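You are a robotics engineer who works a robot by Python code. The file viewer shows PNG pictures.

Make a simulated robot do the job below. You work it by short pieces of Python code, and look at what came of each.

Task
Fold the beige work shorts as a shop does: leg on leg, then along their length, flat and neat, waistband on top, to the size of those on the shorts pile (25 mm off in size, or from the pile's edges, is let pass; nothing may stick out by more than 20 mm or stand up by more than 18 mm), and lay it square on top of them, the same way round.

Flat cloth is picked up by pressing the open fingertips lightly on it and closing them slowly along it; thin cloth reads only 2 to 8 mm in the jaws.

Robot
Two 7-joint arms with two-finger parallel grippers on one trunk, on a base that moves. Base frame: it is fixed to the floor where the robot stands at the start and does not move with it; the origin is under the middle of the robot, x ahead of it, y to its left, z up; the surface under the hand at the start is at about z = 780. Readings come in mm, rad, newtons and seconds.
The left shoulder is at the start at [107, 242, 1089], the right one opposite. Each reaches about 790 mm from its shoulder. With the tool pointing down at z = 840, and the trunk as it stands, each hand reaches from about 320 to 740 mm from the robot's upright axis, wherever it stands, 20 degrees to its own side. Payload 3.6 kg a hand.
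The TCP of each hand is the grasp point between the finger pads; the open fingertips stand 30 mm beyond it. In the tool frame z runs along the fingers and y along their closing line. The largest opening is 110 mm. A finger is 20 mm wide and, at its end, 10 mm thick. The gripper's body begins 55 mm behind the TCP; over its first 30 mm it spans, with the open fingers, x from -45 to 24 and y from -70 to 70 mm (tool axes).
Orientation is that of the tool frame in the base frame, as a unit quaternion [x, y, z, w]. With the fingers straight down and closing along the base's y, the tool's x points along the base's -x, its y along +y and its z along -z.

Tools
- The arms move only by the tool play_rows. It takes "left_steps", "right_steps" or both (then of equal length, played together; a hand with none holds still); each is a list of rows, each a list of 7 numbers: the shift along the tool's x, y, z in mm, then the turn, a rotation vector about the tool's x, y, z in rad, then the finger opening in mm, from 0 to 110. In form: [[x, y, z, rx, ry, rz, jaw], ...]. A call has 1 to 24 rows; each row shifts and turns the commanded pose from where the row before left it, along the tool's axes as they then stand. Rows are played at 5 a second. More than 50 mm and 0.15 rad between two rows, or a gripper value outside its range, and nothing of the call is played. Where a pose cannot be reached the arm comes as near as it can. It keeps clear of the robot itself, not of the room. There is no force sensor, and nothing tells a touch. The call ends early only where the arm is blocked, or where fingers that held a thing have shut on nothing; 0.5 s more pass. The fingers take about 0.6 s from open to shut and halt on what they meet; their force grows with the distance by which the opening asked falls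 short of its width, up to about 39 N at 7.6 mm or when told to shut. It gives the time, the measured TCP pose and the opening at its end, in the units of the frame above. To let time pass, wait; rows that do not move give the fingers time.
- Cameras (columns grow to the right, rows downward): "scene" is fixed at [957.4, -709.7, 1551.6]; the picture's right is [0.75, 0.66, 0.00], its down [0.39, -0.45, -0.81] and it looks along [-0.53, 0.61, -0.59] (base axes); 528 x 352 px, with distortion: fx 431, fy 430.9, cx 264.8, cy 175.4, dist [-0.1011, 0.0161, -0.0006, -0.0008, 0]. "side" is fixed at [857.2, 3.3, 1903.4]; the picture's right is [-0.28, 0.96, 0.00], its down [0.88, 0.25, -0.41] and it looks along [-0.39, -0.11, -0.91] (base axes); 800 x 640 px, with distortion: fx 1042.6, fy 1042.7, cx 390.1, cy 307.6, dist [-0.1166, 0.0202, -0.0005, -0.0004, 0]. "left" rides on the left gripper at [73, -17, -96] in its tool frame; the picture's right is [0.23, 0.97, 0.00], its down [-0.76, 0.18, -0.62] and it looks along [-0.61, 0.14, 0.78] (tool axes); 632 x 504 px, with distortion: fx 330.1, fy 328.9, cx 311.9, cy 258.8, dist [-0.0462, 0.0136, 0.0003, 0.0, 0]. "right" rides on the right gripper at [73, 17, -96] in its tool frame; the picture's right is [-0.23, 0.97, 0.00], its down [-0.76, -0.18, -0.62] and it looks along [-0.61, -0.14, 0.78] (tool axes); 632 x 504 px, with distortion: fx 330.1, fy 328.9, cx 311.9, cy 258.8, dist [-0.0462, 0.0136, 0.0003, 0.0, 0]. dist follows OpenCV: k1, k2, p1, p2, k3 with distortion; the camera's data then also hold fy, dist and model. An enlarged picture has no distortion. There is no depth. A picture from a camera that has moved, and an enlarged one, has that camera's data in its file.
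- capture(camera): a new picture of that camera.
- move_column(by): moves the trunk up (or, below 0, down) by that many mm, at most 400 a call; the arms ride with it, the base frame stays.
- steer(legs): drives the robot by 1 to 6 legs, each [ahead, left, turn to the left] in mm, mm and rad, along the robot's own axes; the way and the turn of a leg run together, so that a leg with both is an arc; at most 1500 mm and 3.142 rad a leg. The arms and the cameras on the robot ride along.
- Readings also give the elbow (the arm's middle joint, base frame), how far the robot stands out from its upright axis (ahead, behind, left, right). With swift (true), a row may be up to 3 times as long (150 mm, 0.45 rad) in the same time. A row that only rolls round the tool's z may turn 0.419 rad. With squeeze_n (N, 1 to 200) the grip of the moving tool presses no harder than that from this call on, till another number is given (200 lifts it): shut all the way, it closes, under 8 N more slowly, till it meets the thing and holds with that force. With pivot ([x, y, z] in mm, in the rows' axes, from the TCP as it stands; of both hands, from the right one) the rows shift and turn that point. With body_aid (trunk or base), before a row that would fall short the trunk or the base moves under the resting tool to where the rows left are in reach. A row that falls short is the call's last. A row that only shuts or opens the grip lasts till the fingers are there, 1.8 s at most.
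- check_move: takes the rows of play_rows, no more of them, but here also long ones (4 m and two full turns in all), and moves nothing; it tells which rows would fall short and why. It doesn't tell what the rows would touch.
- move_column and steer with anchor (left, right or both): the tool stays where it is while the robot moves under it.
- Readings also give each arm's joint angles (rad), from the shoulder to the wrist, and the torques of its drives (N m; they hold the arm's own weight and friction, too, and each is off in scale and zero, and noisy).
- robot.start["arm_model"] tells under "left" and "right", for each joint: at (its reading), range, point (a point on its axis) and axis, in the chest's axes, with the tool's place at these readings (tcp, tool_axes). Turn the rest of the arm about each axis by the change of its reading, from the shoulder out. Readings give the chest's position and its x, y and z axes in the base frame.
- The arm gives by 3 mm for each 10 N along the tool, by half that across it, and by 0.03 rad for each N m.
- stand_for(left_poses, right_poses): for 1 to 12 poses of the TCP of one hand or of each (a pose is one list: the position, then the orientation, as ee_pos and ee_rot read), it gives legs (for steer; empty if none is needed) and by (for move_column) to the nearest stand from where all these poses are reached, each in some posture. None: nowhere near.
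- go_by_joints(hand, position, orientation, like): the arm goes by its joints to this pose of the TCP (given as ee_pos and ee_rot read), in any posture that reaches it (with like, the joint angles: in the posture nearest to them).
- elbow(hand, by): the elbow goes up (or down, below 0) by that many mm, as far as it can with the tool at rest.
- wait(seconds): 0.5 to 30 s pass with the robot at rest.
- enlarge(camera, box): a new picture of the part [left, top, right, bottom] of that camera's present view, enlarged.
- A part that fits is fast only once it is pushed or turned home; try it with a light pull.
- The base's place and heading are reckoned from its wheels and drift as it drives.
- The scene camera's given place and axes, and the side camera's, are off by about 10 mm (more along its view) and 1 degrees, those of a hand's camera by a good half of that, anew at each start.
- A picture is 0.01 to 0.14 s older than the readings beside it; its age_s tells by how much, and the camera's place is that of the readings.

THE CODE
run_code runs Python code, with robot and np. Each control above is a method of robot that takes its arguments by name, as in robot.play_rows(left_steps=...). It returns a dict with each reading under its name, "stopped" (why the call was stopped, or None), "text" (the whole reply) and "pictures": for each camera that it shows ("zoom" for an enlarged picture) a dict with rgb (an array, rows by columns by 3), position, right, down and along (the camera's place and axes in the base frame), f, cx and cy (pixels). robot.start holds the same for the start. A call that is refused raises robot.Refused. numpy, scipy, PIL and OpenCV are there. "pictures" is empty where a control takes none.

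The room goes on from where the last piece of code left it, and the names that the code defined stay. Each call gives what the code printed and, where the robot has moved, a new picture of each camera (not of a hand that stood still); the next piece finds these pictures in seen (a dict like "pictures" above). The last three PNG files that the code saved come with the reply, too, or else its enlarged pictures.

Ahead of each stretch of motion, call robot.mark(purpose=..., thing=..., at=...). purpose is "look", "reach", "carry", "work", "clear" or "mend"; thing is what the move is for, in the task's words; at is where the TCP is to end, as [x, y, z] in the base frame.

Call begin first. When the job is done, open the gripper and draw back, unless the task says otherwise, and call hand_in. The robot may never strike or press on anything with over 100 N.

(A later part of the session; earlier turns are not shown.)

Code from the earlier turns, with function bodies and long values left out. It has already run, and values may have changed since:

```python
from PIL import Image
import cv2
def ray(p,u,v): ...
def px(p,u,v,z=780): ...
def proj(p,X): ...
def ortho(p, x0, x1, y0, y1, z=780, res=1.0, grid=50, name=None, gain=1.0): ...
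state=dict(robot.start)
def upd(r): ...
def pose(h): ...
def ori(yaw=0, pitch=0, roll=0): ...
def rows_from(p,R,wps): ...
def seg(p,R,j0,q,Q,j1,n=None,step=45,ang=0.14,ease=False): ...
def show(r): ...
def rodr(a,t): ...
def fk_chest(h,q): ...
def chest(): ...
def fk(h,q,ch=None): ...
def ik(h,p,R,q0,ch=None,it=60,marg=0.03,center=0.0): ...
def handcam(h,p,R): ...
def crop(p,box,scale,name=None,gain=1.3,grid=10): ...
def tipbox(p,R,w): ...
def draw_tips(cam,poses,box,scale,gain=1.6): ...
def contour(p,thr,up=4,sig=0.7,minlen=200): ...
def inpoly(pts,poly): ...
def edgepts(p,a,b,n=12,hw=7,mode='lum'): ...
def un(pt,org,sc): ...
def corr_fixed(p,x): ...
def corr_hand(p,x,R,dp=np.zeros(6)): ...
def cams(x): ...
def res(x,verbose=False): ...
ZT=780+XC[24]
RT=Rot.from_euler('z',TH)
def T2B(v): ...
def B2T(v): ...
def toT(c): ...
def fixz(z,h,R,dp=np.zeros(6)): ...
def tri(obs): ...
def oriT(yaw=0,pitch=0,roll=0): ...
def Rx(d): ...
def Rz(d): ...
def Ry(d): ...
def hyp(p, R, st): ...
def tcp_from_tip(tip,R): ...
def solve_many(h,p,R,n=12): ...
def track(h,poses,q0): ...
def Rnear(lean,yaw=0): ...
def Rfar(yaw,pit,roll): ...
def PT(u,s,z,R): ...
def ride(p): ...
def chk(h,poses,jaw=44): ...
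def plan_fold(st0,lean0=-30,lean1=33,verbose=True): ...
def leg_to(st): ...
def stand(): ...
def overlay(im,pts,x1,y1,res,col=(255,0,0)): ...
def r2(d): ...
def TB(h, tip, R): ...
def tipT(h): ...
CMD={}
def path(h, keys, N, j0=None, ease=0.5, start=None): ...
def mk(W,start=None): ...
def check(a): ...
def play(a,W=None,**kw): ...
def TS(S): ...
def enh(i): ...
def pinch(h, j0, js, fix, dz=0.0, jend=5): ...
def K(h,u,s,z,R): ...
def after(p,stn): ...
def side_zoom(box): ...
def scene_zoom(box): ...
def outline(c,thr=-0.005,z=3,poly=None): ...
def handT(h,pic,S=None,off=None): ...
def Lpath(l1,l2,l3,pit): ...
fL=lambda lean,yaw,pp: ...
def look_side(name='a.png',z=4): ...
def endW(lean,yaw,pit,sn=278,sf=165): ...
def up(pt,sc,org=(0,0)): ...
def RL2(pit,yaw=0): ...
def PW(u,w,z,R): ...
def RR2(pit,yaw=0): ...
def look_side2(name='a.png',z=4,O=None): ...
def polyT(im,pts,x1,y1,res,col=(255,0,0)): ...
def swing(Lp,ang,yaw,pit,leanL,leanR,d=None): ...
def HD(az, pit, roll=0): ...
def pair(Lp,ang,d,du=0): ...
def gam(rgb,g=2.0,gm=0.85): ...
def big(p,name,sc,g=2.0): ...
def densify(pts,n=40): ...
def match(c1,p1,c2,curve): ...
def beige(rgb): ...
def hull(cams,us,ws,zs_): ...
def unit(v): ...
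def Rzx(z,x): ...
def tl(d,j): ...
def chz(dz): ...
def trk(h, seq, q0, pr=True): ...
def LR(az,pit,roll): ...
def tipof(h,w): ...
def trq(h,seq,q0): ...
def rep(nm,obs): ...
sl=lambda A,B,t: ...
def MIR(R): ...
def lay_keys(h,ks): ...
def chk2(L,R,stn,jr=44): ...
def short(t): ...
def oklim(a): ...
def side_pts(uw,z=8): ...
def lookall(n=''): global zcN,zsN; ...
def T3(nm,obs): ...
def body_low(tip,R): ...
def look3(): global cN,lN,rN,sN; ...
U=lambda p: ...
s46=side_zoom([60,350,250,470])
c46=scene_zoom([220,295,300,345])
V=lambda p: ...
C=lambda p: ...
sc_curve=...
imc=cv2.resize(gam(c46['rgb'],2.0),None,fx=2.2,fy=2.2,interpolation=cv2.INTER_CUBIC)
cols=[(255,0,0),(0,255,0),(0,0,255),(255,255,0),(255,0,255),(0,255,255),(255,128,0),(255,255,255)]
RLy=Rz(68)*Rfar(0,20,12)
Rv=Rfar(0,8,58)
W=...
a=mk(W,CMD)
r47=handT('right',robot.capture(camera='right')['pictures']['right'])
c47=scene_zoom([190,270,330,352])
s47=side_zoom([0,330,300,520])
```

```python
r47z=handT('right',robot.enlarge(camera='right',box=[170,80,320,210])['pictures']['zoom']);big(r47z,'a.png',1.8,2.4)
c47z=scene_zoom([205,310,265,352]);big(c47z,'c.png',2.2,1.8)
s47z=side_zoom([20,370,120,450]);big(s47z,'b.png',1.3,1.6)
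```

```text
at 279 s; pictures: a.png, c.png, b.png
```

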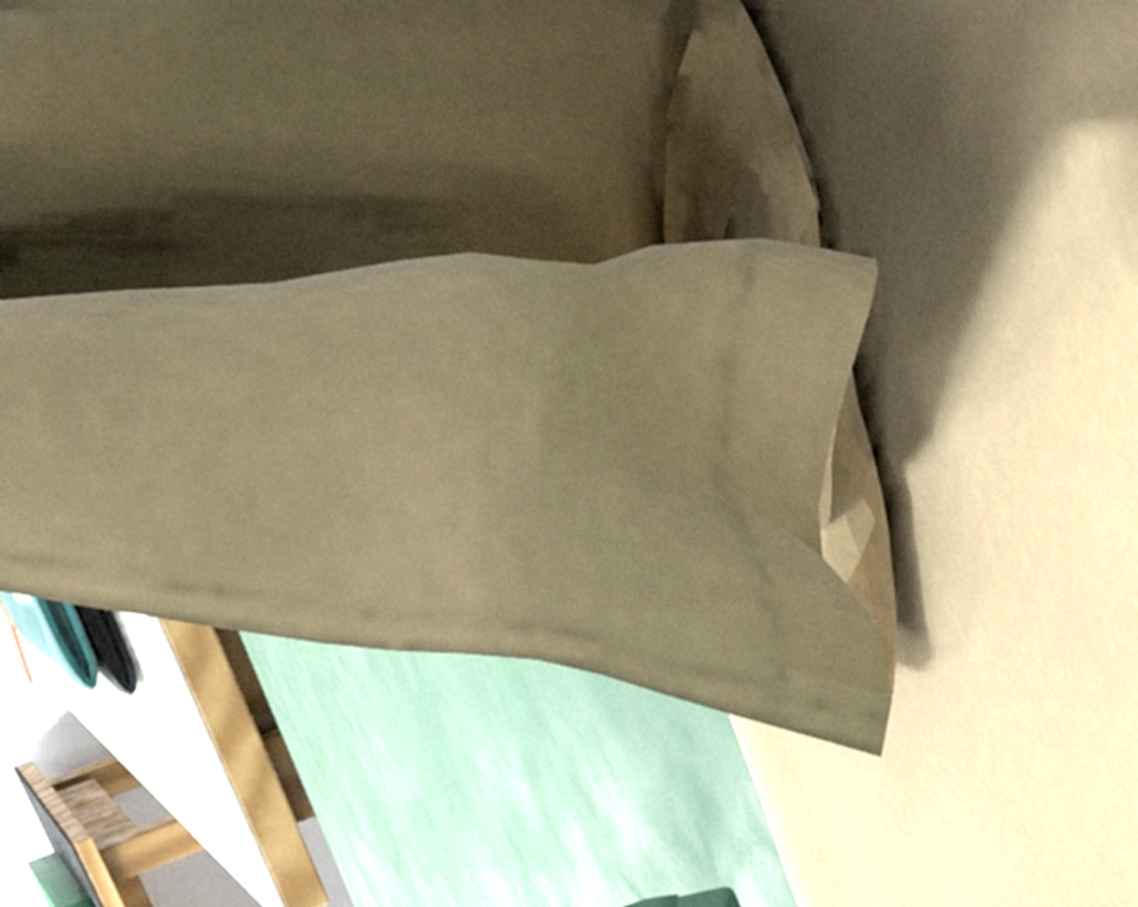

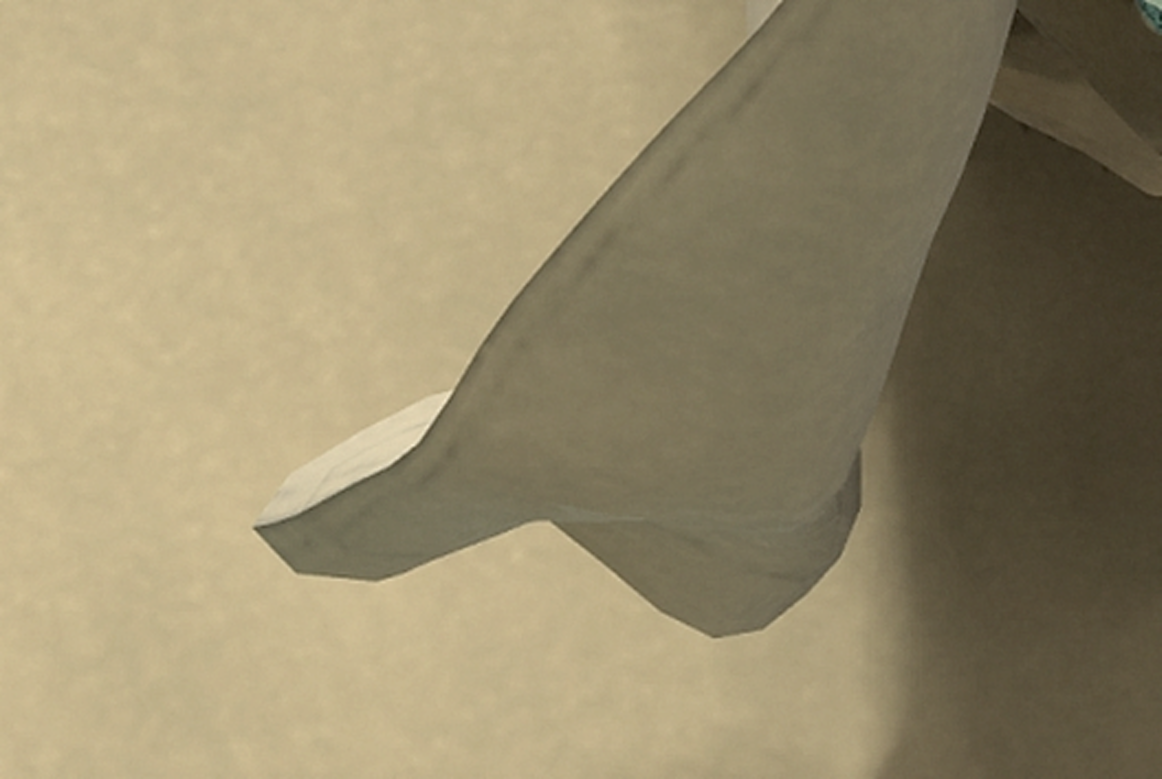

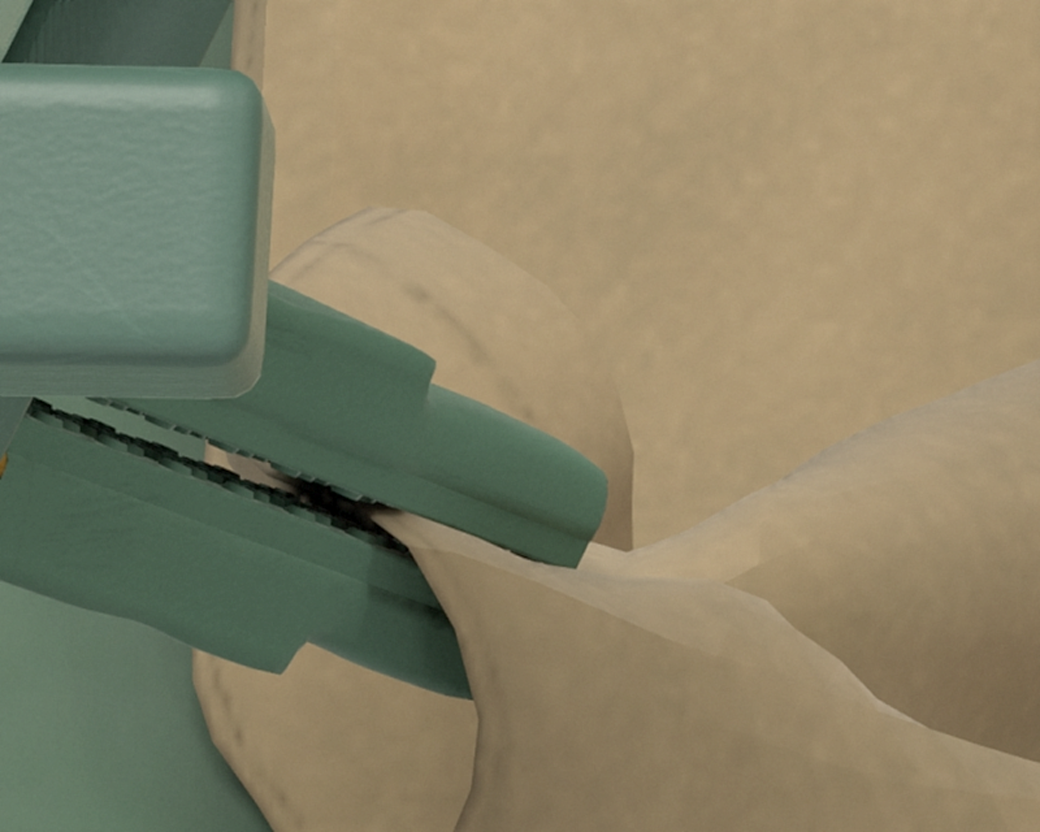

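```python
U=lambda p:up(p,1.8);C=lambda p:up(p,2.2);V=lambda p:up(p,1.3)
T3('corner rc',[(r47z,U((882,755))),(c47z,C((254,526)))])
T3('corner rs',[(r47z,U((882,755))),(s47z,V((372,208)))])
T3('corner cs',[(c47z,C((254,526))),(s47z,V((372,208)))])
K0=T3('corner all',[(r47z,U((882,755))),(c47z,C((254,526))),(s47z,V((372,208)))])
ce=densify([C(p) for p in [(254,526),(300,512),(385,468),(420,440),(455,385),(515,300),(620,175),(700,90),(782,0)]])
for p in [(740,718),(640,688),(545,660),(380,648),(240,630),(100,608),(0,590)]:
    b=match(r47z,U(p),c47z,ce);print('seam',p,(b[1]-[0,0,ZT]).round(),round(b[0],1))
ch=densify([C(p) for p in [(254,526),(297,573),(378,580),(460,550),(530,521),(552,521),(660,610),(714,637),(763,629),(805,596),(842,555),(861,508),(860,450)]])
for p in [(890,700),(882,628),(850,585),(822,552),(822,500),(838,420),(858,335),(878,260)]:
    b=match(r47z,U(p),c47z,ch);print('hem',p,(b[1]-[0,0,ZT]).round(),round(b[0],1),(b[2]*2.2).round())
hs=densify([V(p) for p in [(372,208),(420,210),(500,262),(560,305),(600,360),(632,440),(632,548)]])
for p in [(890,700),(882,628),(850,585),(822,552),(822,500),(838,420)]:
    b=match(r47z,U(p),s47z,hs);print('hem/side',p,(b[1]-[0,0,ZT]).round(),round(b[0],1),(b[2]*1.3).round())
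```

```text
corner rc [ 475. -581.   70.] [2.8, 2.0]
corner rs [ 474. -578.   69.] [3.6, 5.2]
corner cs [ 473. -579.   65.] [1.8, 2.8]
corner all [ 474. -579.   68.] [6.5, 7.0, 8.5]
seam (740, 718) [ 485. -582.   84.] 0.4
seam (640, 688) [ 492. -582.   93.] 0.3
seam (545, 660) [ 496. -577.  100.] 0.3
seam (380, 648) [ 502. -574.  114.] 0.3
seam (240, 630) [ 507. -570.  125.] 0.3
seam (100, 608) [ 512. -566.  135.] 0.3
seam (0, 590) [ 516. -564.  143.] 0.3
hem (890, 700) [ 481. -582.   68.] 0.5 [302. 573.]
hem (882, 628) [ 487. -578.   65.] 0.3 [382. 578.]
hem (850, 585) [ 492. -573.   65.] 0.3 [441. 556.]
hem (822, 552) [ 495. -569.   66.] 0.4 [487. 538.]
hem (822, 500) [ 499. -563.   61.] 0.8 [557. 525.]
hem (838, 420) [ 506. -563.   57.] 0.3 [619. 576.]
hem (858, 335) [ 513. -561.   52.] 0.3 [689. 624.]
hem (878, 260) [ 517. -533.   34.] 0.3 [859. 511.]
hem/side (890, 700) [ 477. -566.   61.] 0.3 [501. 263.]
hem/side (882, 628) [ 482. -558.   56.] 0.4 [578. 330.]
hem/side (850, 585) [ 487. -554.   57.] 0.4 [605. 372.]
hem/side (822, 552) [ 491. -552.   58.] 0.6 [617. 404.]
hem/side (822, 500) [ 496. -550.   56.] 0.9 [632. 459.]
hem/side (838, 420) [ 504. -550.   52.] 0.9 [632. 540.]
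at 279 s; pictures: none, as the robot has not moved
```

```python
f_=unit([0.58,0.72,-0.38]);Rg=Rzx(f_,[0.62,-0.12,0.78])
print(Rg.as_matrix().T.round(2),'rot',np.degrees((Rg*Rv.inv()).magnitude()).round())
G=np.array([499,-563,77.]);P=G-48*f_
print('body',body_low(G,Rg))
trk('right',[('m',(470,-640,98),sl(Rv,Rg,0.6),0),('pre',P,Rg,0),('g',G,Rg,0),('p1',(430,-580,120),sl(Rg,Rfar(0,0,50),0.5),0),('d',(359,-600,20),Rfar(0,0,42),0)],state['right_joint angles'])
W={'right':path('right',[(0.55,*TB('right',(468,-635,100),sl(Rv,Rg,0.7)),46),(1,*TB('right',P,Rg),46)],12,start=CMD['right'],ease=0.4)}
a=mk(W,CMD)
robot.mark(purpose='mend',thing='beige work shorts: outer hem corner of the top leg',at=list(map(float,TB('right',G,Rg)[0])))
if oklim(a) and check(a):
    r=play(a,W)
    rz=handT('right',robot.enlarge(camera='right',box=[180,60,480,320])['pictures']['zoom']);big(rz,'a.png',1.8,2.2)
    cz=scene_zoom([180,295,270,352]);big(cz,'c.png',2.2,1.8)
```

```text
[[ 0.63 -0.1   0.77]
 [ 0.51 -0.69 -0.51]
 [ 0.58  0.72 -0.38]] rot 46.0
body 38.71027216328581
m        [ 1.54  1.12 -1.66  2.33 -2.43  0.44  1.3 ] err 0 0.0 worst 0 0.0 elbow [  264. -1074.   260.] wrist [ 380. -815.  206.]
pre      [ 0.51  0.65 -0.64  2.4  -2.83  1.04  0.5 ] err 0 0.0 worst 0 0.0 elbow [ 199. -982.   63.] wrist [ 346. -762.  180.]
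g        [ 0.5   0.44 -0.61  2.24 -2.83  1.09  0.3 ] err 3 0.01 worst 3 0.01 elbow [ 204. -924.   33.] wrist [ 377. -731.  161.]
p1       [ 0.81  0.65 -0.7   2.42 -2.56  1.43  0.71] err 0 0.0 worst 0 0.0 elbow [ 266. -980.   99.] wrist [ 362. -751.  248.]
d        [ 0.81  0.79 -0.95  2.35 -2.34  1.38  0.84] err 0 0.0 worst 0 0.0 elbow [  250. -1011.   117.] wrist [ 361. -753.  185.]
right 12 max step 10.0 0.103
every row is in reach
stopped None t 281.6 chest [222.8, -526.5, 1093.8]
right tip [ 471.  -599.    96.5] width 45.5 q [0.606, 0.738, -0.749, 2.403, -2.859, 0.984, 0.653] tau [9.16, 2.68, 4.68, 4.43, -0.29, -0.77, -0.03]
   off from aim [-0.2 -1.3  1.3] [-0.003  0.004 -0.004]
at 282 s; pictures: scene, right, side, a.png, c.png
```

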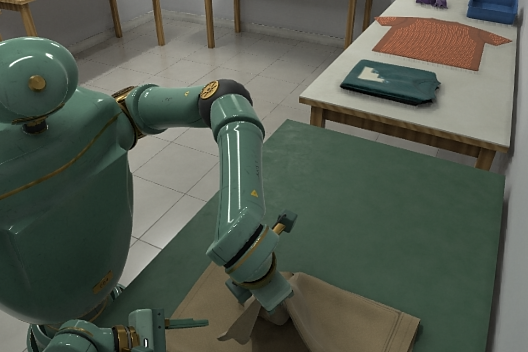

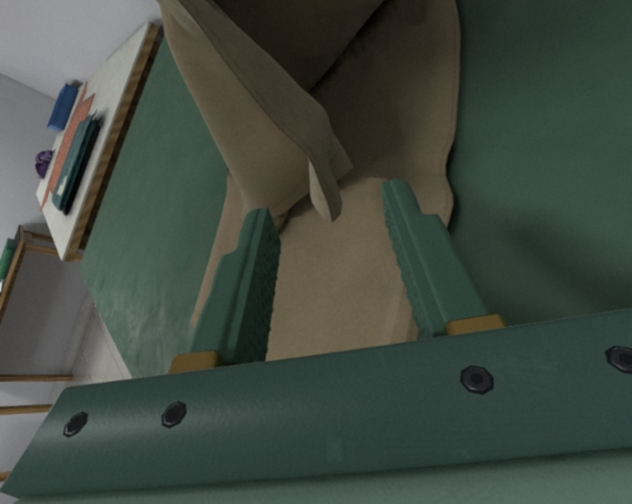

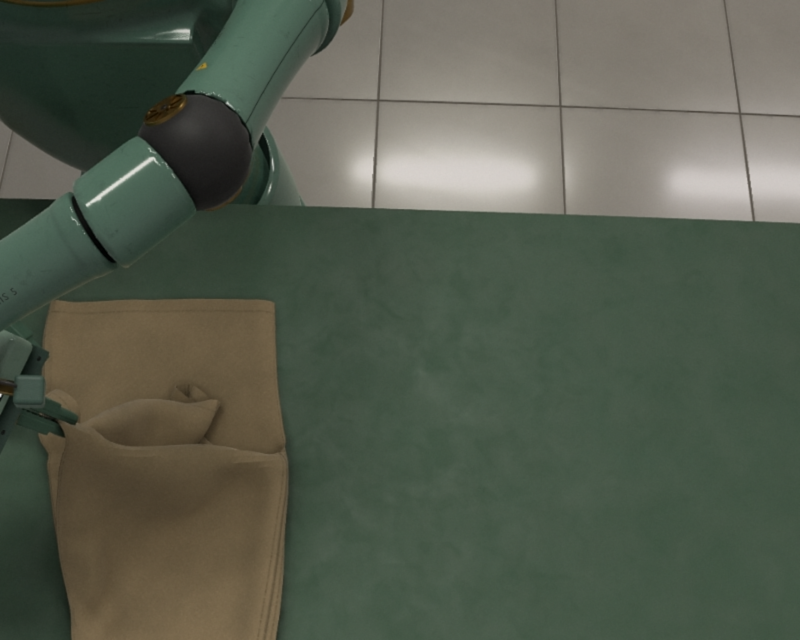

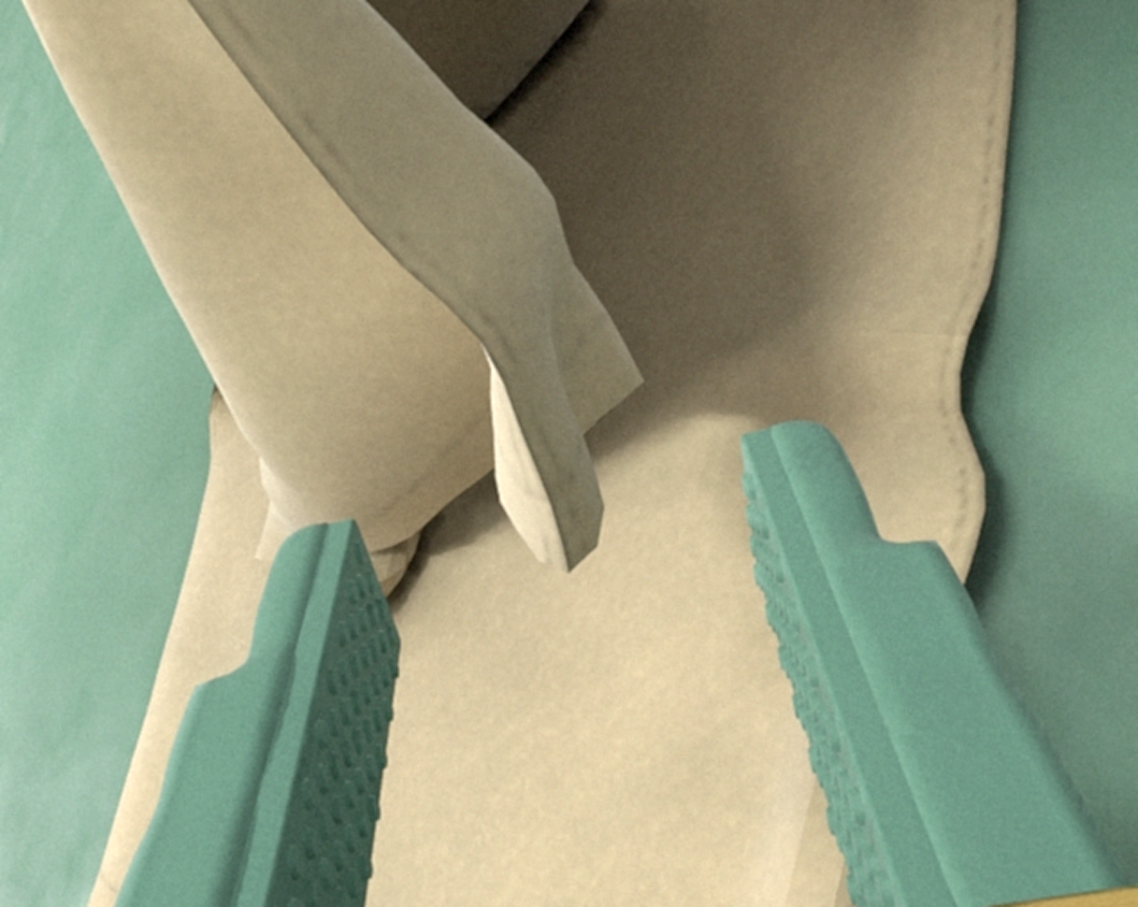

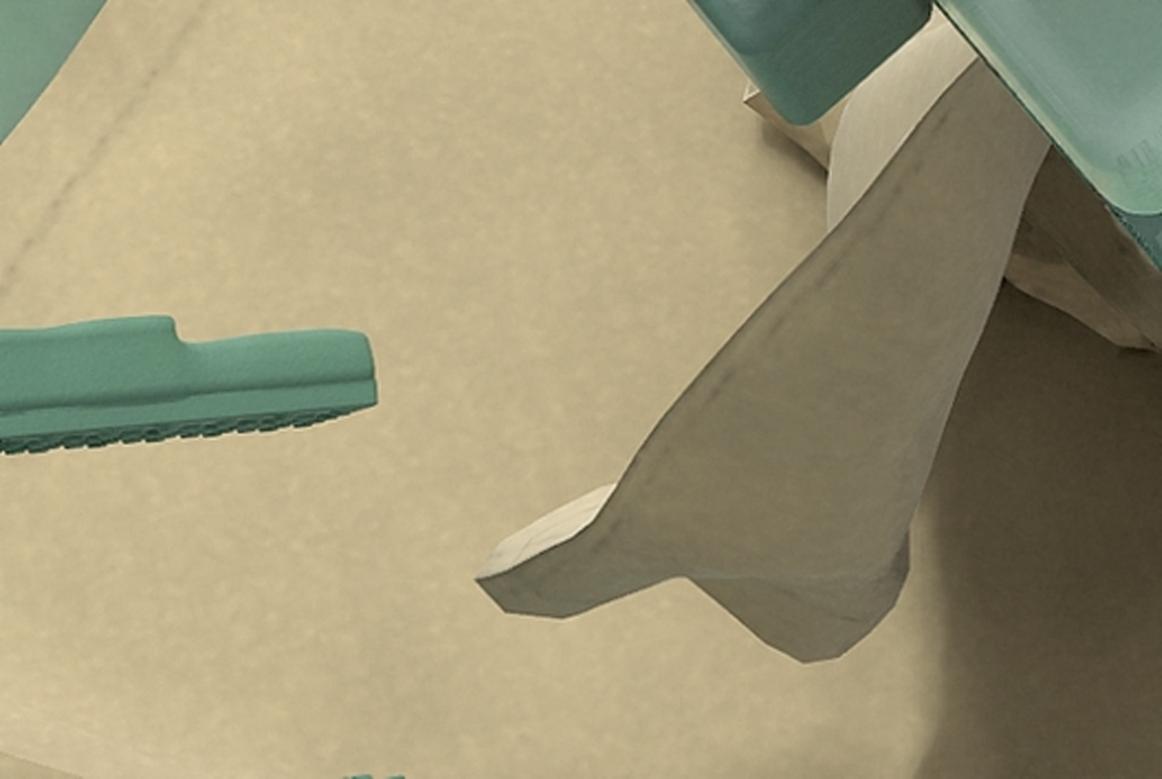

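```python
print([k for k in state if 'elbow' in k])
def elb(h): return B2T(state[h+'_elbow'])-[0,0,ZT]
print(elb('right').round(),elb('left').round())
q0=state['right_joint angles']
for f in ([0.58,0.72,-0.38],[0.5,0.68,-0.54],[0.42,0.68,-0.6],[0.35,0.75,-0.56],[0.45,0.58,-0.68]):
    for x in ([0.62,-0.12,0.78],[0.78,-0.15,0.55],[0.9,-0.2,0.35]):
        R=Rzx(unit(f),x)
        q,worst,marg,e,w=trq('right',[(G-25*unit(f),R),(G,R)],q0)
        print(f,x,'y',R.as_matrix()[:,1].round(2),'q',q.round(2),'err',round(worst),'elbow',e.round())
U=lambda p:up(p,1.8);C=lambda p:up(p,2.2)
T3('corner',[(rz,U((568,572))),(cz,C((476,579)))])
T3('corner',[(rz,U((568,572))),(r47z,U((882,755)))])
T3('kink',[(rz,U((487,350))),(r47z,U((545,660)))])
T3('lobe',[(rz,U((643,380))),(r47z,U((878,260)))])
```

```text
['left_elbow', 'right_elbow']
[  214. -1001.    86.] [ 392. -380.  420.]
[0.58, 0.72, -0.38] [0.62, -0.12, 0.78] y [ 0.51 -0.69 -0.51] q [ 0.5   0.44 -0.61  2.24 -2.83  1.08  0.3 ] err 7 elbow [ 204. -925.   33.]
[0.58, 0.72, -0.38] [0.78, -0.15, 0.55] y [ 0.35 -0.64 -0.68] q [ 0.5   0.44 -0.61  2.24 -2.83  1.08  0.54] err 7 elbow [ 204. -925.   33.]
[0.58, 0.72, -0.38] [0.9, -0.2, 0.35] y [ 0.18 -0.57 -0.8 ] q [ 0.5   0.44 -0.61  2.24 -2.83  1.08  0.76] err 7 elbow [ 204. -925.   33.]
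[0.5, 0.68, -0.54] [0.62, -0.12, 0.78] y [ 0.47 -0.73 -0.49] q [ 0.87  0.62 -0.92  2.23 -2.81  1.19  0.62] err 0 elbow [ 280. -967.  100.]
[0.5, 0.68, -0.54] [0.78, -0.15, 0.55] y [ 0.3  -0.72 -0.63] q [ 0.83  0.59 -0.88  2.23 -2.82  1.22  0.79] err 1 elbow [ 274. -961.   91.]
[0.5, 0.68, -0.54] [0.9, -0.2, 0.35] y [ 0.13 -0.67 -0.73] q [ 0.82  0.58 -0.86  2.23 -2.82  1.23  0.97] err 3 elbow [ 272. -958.   88.]
[0.42, 0.68, -0.6] [0.62, -0.12, 0.78] y [ 0.48 -0.73 -0.49] q [ 0.99  0.64 -0.98  2.18 -2.66  1.21  0.59] err 0 elbow [ 300. -972.  123.]
[0.42, 0.68, -0.6] [0.78, -0.15, 0.55] y [ 0.3  -0.73 -0.62] q [ 0.95  0.61 -0.93  2.18 -2.67  1.25  0.76] err 0 elbow [ 295. -966.  113.]
[0.42, 0.68, -0.6] [0.9, -0.2, 0.35] y [ 0.12 -0.7  -0.71] q [ 0.92  0.6  -0.9   2.18 -2.68  1.28  0.93] err 0 elbow [ 291. -962.  107.]
[0.35, 0.75, -0.56] [0.62, -0.12, 0.78] y [ 0.54 -0.65 -0.53] q [ 0.98  0.67 -0.96  2.13 -2.44  1.07  0.46] err 0 elbow [ 294. -981.  126.]
[0.35, 0.75, -0.56] [0.78, -0.15, 0.55] y [ 0.34 -0.66 -0.67] q [ 0.93  0.64 -0.9   2.13 -2.46  1.12  0.65] err 0 elbow [ 289. -974.  114.]
[0.35, 0.75, -0.56] [0.9, -0.2, 0.35] y [ 0.15 -0.64 -0.76] q [ 0.9   0.62 -0.86  2.13 -2.48  1.16  0.82] err 0 elbow [ 285. -968.  106.]
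[0.45, 0.58, -0.68] [0.62, -0.12, 0.78] y [ 0.39 -0.81 -0.43] q [ 1.19  0.63 -1.17  2.2  -2.75  1.33  0.8 ] err 0 elbow [ 331. -968.  160.]
[0.45, 0.58, -0.68] [0.78, -0.15, 0.55] y [ 0.23 -0.81 -0.54] q [ 1.16  0.62 -1.13  2.2  -2.77  1.35  0.96] err 6 elbow [ 328. -966.  152.]
[0.45, 0.58, -0.68] [0.9, -0.2, 0.35] y [ 0.07 -0.78 -0.62] q [ 1.19  0.63 -1.17  2.2  -2.75  1.33  1.17] err 9 elbow [ 331. -968.  159.]
corner [ 474. -580.   73.] [8.3, 7.7]
corner [ 473. -572.   67.] [1.7, 2.5]
kink [ 496. -575.   99.] [0.1, 0.0]
lobe [ 518. -544.   39.] [0.4, 0.6]
at 282 s; pictures: none, as the robot has not moved
```

```python
f_=unit([0.33,0.70,-0.63]);Rg2=Rzx(f_,[0.68,-0.12,0.72]);G=np.array([497,-559,73.5])
print(Rg2.as_matrix().T.round(2),'body',round(body_low(G,Rg2)))
out=trk('right',[('m',(482,-584,91),sl(Rg,Rg2,0.65),0),('g',G,Rg2,0)],state['right_joint angles'])
W1=path('right',[(0.5,*TB('right',(482,-584,91),sl(Rg,Rg2,0.7)),46),(1,*TB('right',G,Rg2),46)],7,start=CMD['right'],ease=0.4)
W={'right':W1+[(W1[-1][0],W1[-1][1],j) for j in (36,26,17,9,0,0)]}
a=mk(W,CMD)
if oklim(a) and check(a):
    r=play(a,W);print(elb('right').round())
    rz=handT('right',robot.enlarge(camera='right',box=[180,60,480,320])['pictures']['zoom']);big(rz,'a.png',1.8,2.2)
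    cz=scene_zoom([180,295,270,352]);big(cz,'c.png',2.2,1.8)
```

```text
[[ 0.83  0.11  0.55]
 [ 0.45 -0.7  -0.55]
 [ 0.33  0.7  -0.63]] body 64
m        [ 0.88  0.71 -0.86  2.28 -2.61  1.17  0.57] err 0 0.0 worst 0 0.0 elbow [ 272. -992.  115.] wrist [ 390. -747.  214.]
g        [ 1.02  0.62 -0.97  2.12 -2.51  1.22  0.53] err 0 0.0 worst 0 0.0 elbow [ 307. -968.  127.] wrist [ 426. -719.  214.]
right 13 max step 11.0 0.084
every row is in reach
stopped None t 286.0 chest [223.2, -526.4, 1093.7]
right tip [ 496.3 -559.5   74.6] width 2.5 q [0.97, 0.595, -0.906, 2.131, -2.534, 1.286, 0.483] tau [12.66, 0.9, 5.28, 3.16, -0.05, -0.72, -0.07]
   off from aim [-0.6 -0.6  1.2] [0.    0.003 0.002]
[ 301. -961.  116.]
at 286 s; pictures: scene, right, side, a.png, c.png
```

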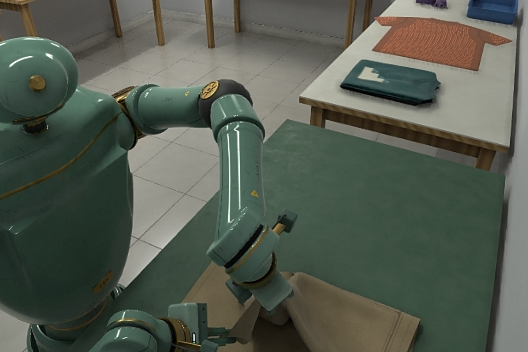

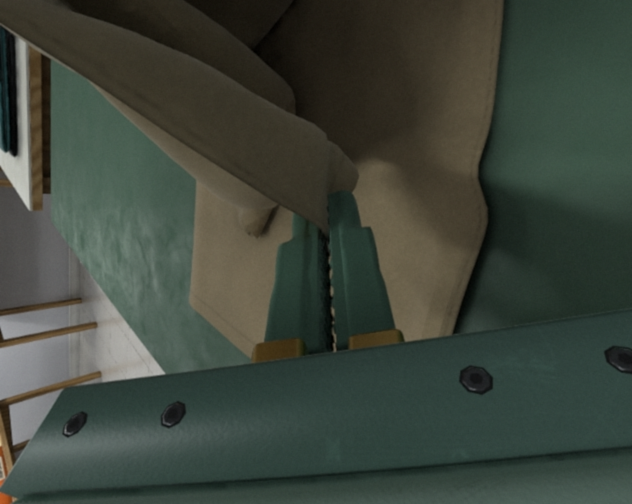

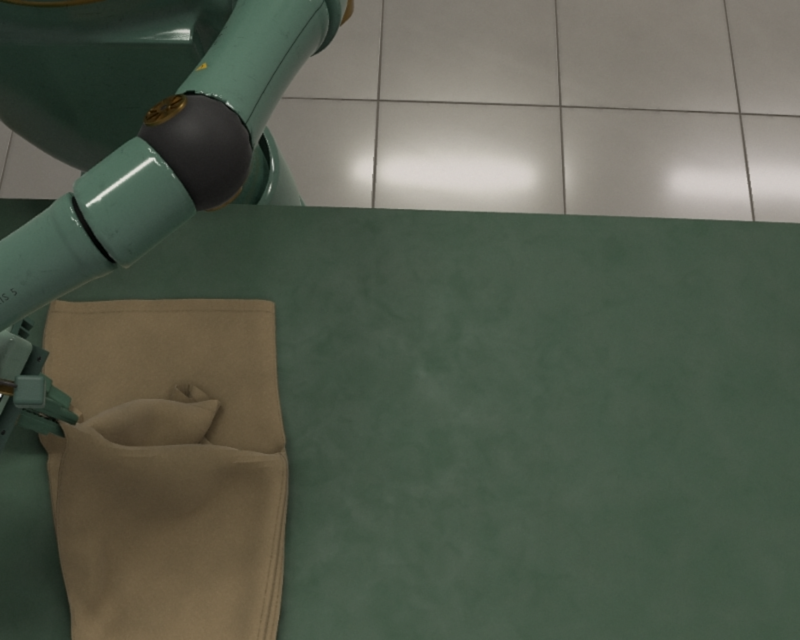

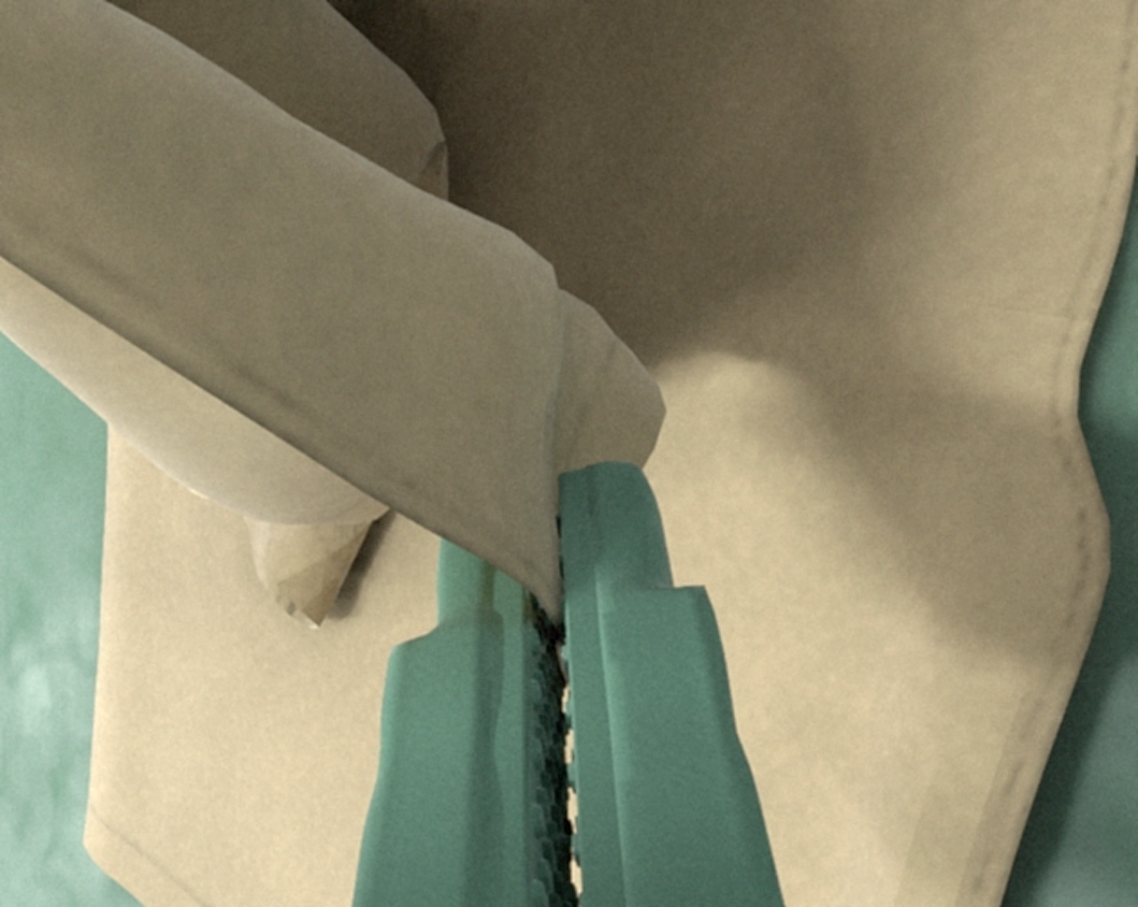

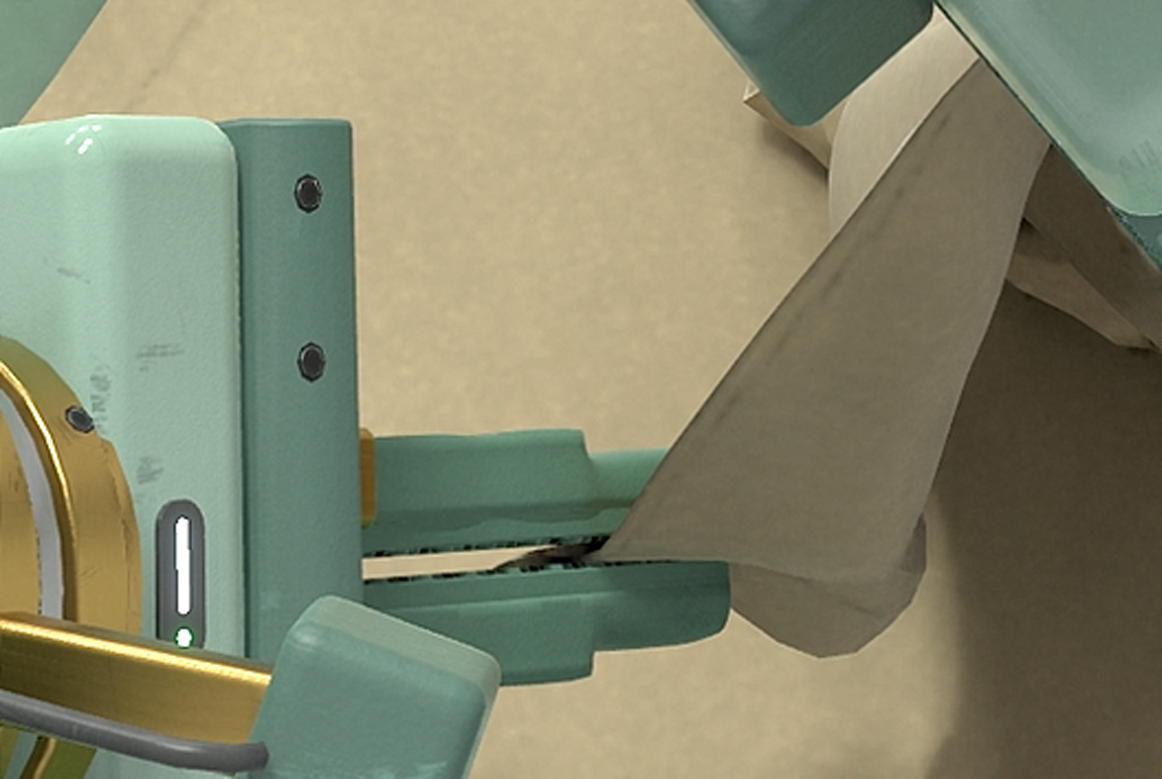

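```python
RLe=Rz(25)*Rfar(0,14,22);RRe=Rfar(0,8,46)
KR=[(0.35,(425,-556,105),sl(Rg2,RRe,0.45)),(0.68,(382,-576,92),sl(Rg2,RRe,0.85)),(1,(363,-597,40),RRe)]
KL=[(0.35,(541,-526,166),sl(RLy,RLe,0.45)),(0.68,(515,-562,112),sl(RLy,RLe,0.85)),(1,(500,-583,36),RLe)]
trk('right',[(str(t),p,R,0) for t,p,R in KR],state['right_joint angles'])
trk('left',[(str(t),p,R,0) for t,p,R in KL],state['left_joint angles'])
W={'right':path('right',[(t,*TB('right',p,R),0) for t,p,R in KR],16,j0=0,start=CMD['right'],ease=0.5),'left':path('left',[(t,*TB('left',p,R),0) for t,p,R in KL],16,j0=0,start=CMD['left'],ease=0.5)}
def handpts(h,tip,R):
    P=[[x,y,z] for x in np.linspace(-45,24,4) for y in np.linspace(-70,70,7) for z in(-85,-100,-115)]
    cy=17 if h=='right' else -17
    P+=[[73+dx,cy+dy,-126+dz] for dx in(-15,15) for dy in(-15,15) for dz in(-25,0)]
    P+=[[45*np.cos(t),45*np.sin(t),z] for t in np.linspace(0,2*np.pi,10,endpoint=False) for z in(-140,-170,-200,-230,-260)]
    P+=[[x,y,z] for x in(-10,10) for y in(-14,14) for z in(0,-30,-60)]
    return np.array(tip)+R.apply(P)
from scipy.spatial.distance import cdist
for wr,wl in list(zip(W['right'],W['left']))[1::2]:
    a_,b_=tipof('right',wr),tipof('left',wl)
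    d=cdist(handpts('right',a_,RT.inv()*wr[1]),handpts('left',b_,RT.inv()*wl[1])).min()
    print(a_.round(),b_.round(),'chord',np.linalg.norm(a_-b_).round(),'to waist pt',np.linalg.norm(b_-[729,-505,8]).round(),'rl',np.linalg.norm(b_-[508,-320,0]).round(),'gap',d.round())
a=mk(W,CMD);print(oklim(a),check(a))
```

```text
0.35     [ 1.05  0.64 -0.96  2.35 -2.53  1.43  0.86] err 0 0.0 worst 0 0.0 elbow [ 311. -973.  136.] wrist [ 372. -716.  254.]
0.68     [ 1.    0.75 -0.98  2.46 -2.45  1.38  1.06] err 0 0.0 worst 0 0.0 elbow [  288. -1001.   141.] wrist [ 347. -737.  244.]
1        [ 0.86  0.87 -1.03  2.45 -2.44  1.19  1.07] err 0 0.0 worst 0 0.0 elbow [  247. -1029.   136.] wrist [ 334. -759.  193.]
0.35     [ 2.12 -0.08 -1.85  1.15  2.66 -2.32 -0.33] err 0 0.0 worst 0 0.0 elbow [ 402. -375.  393.] wrist [ 541. -627.  365.]
0.68     [ 2.   -0.15 -1.81  1.22  2.5  -2.27 -0.5 ] err 0 0.0 worst 0 0.0 elbow [ 405. -397.  355.] wrist [ 504. -666.  309.]
1        [ 1.8  -0.22 -1.82  1.18  2.29 -2.21 -0.58] err 0 0.0 worst 0 0.0 elbow [ 404. -416.  296.] wrist [ 485. -687.  233.]
[ 479. -557.   83.] [ 546. -518.  175.] chord 120.0 to waist pt 248.0 rl 267.0 gap 58.0
[ 454. -555.   95.] [ 546. -519.  174.] chord 126.0 to waist pt 248.0 rl 267.0 gap 61.0
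[ 426. -556.  105.] [ 541. -525.  167.] chord 134.0 to waist pt 247.0 rl 267.0 gap 63.0
[ 402. -563.  105.] [ 530. -541.  147.] chord 137.0 to waist pt 245.0 rl 266.0 gap 55.0
[ 384. -574.   94.] [ 517. -560.  117.] chord 135.0 to waist pt 245.0 rl 267.0 gap 43.0
[ 373. -584.   75.] [ 508. -572.   84.] chord 135.0 to waist pt 243.0 rl 266.0 gap 40.0
[ 367. -592.   55.] [ 503. -579.   56.] chord 137.0 to waist pt 243.0 rl 265.0 gap 41.0
[ 363. -597.   40.] [ 500. -583.   36.] chord 138.0 to waist pt 244.0 rl 266.0 gap 41.0
right 16 max step 14.6 0.057
left 16 max step 19.4 0.08
every row is in reach
True True
at 286 s; pictures: scene, side
```

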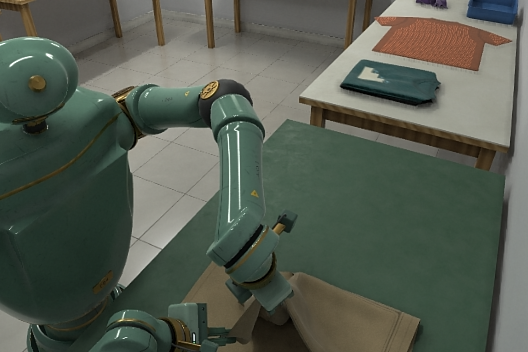

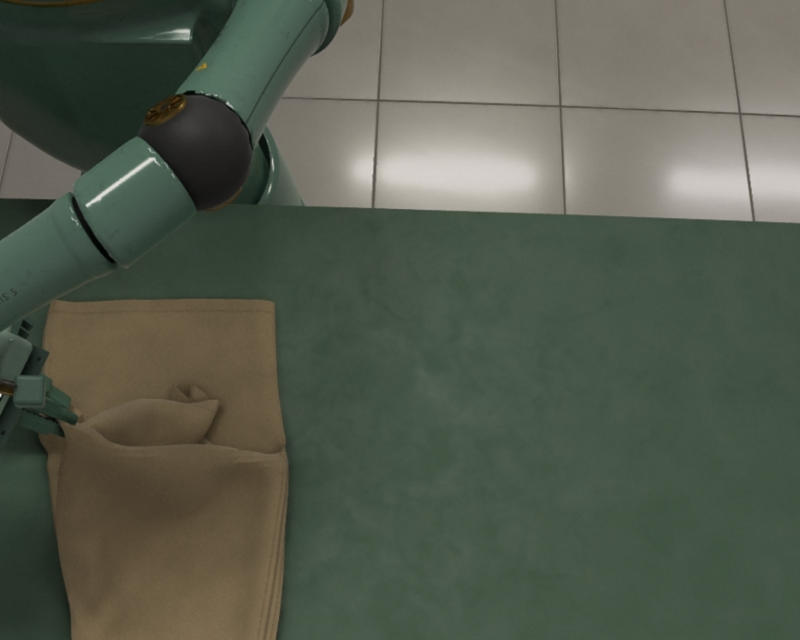

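```python
WW=W;W={h:WW[h][:10] for h in WW}
robot.mark(purpose='mend',thing='beige work shorts: spread the top leg and lay the hip edge',at=list(map(float,WW['right'][-1][0])))
a=mk(W,CMD);r=play(a,W);print(elb('right').round())
sN=side_zoom([0,290,310,640]);big(sN,'b.png',1.5,1.7)
cN=scene_zoom([140,240,400,352]);big(cN,'c.png',2.2,1.8)
lN=handT('left',robot.capture(camera='left')['pictures']['left']);big(lN,'a.png',1.7,2.0)
```

```text
right 10 max step 14.6 0.057
left 10 max step 19.4 0.08
stopped None t 288.5 chest [223.3, -526.4, 1093.7]
right tip [ 384.2 -574.7   95.2] width 2.5 q [0.874, 0.653, -0.813, 2.456, -2.527, 1.566, 0.915] tau [9.38, 1.74, 3.56, 3.89, 0.63, -0.04, -0.03]
   off from aim [ 0.4 -0.2  0.9] [-0.002  0.003  0.   ]
left tip [ 515.8 -560.8  116.9] width 2.5 q [2.059, -0.166, -1.881, 1.211, 2.541, -2.19, -0.555] tau [21.95, 4.37, 3.24, -1.29, -0.75, -0.8, -0.04]
   off from aim [-0.6 -1.   0.3] [-0.003  0.006  0.006]
[ 278. -978.  108.]
at 289 s; pictures: scene, right, left, side, b.png, c.png, a.png
```

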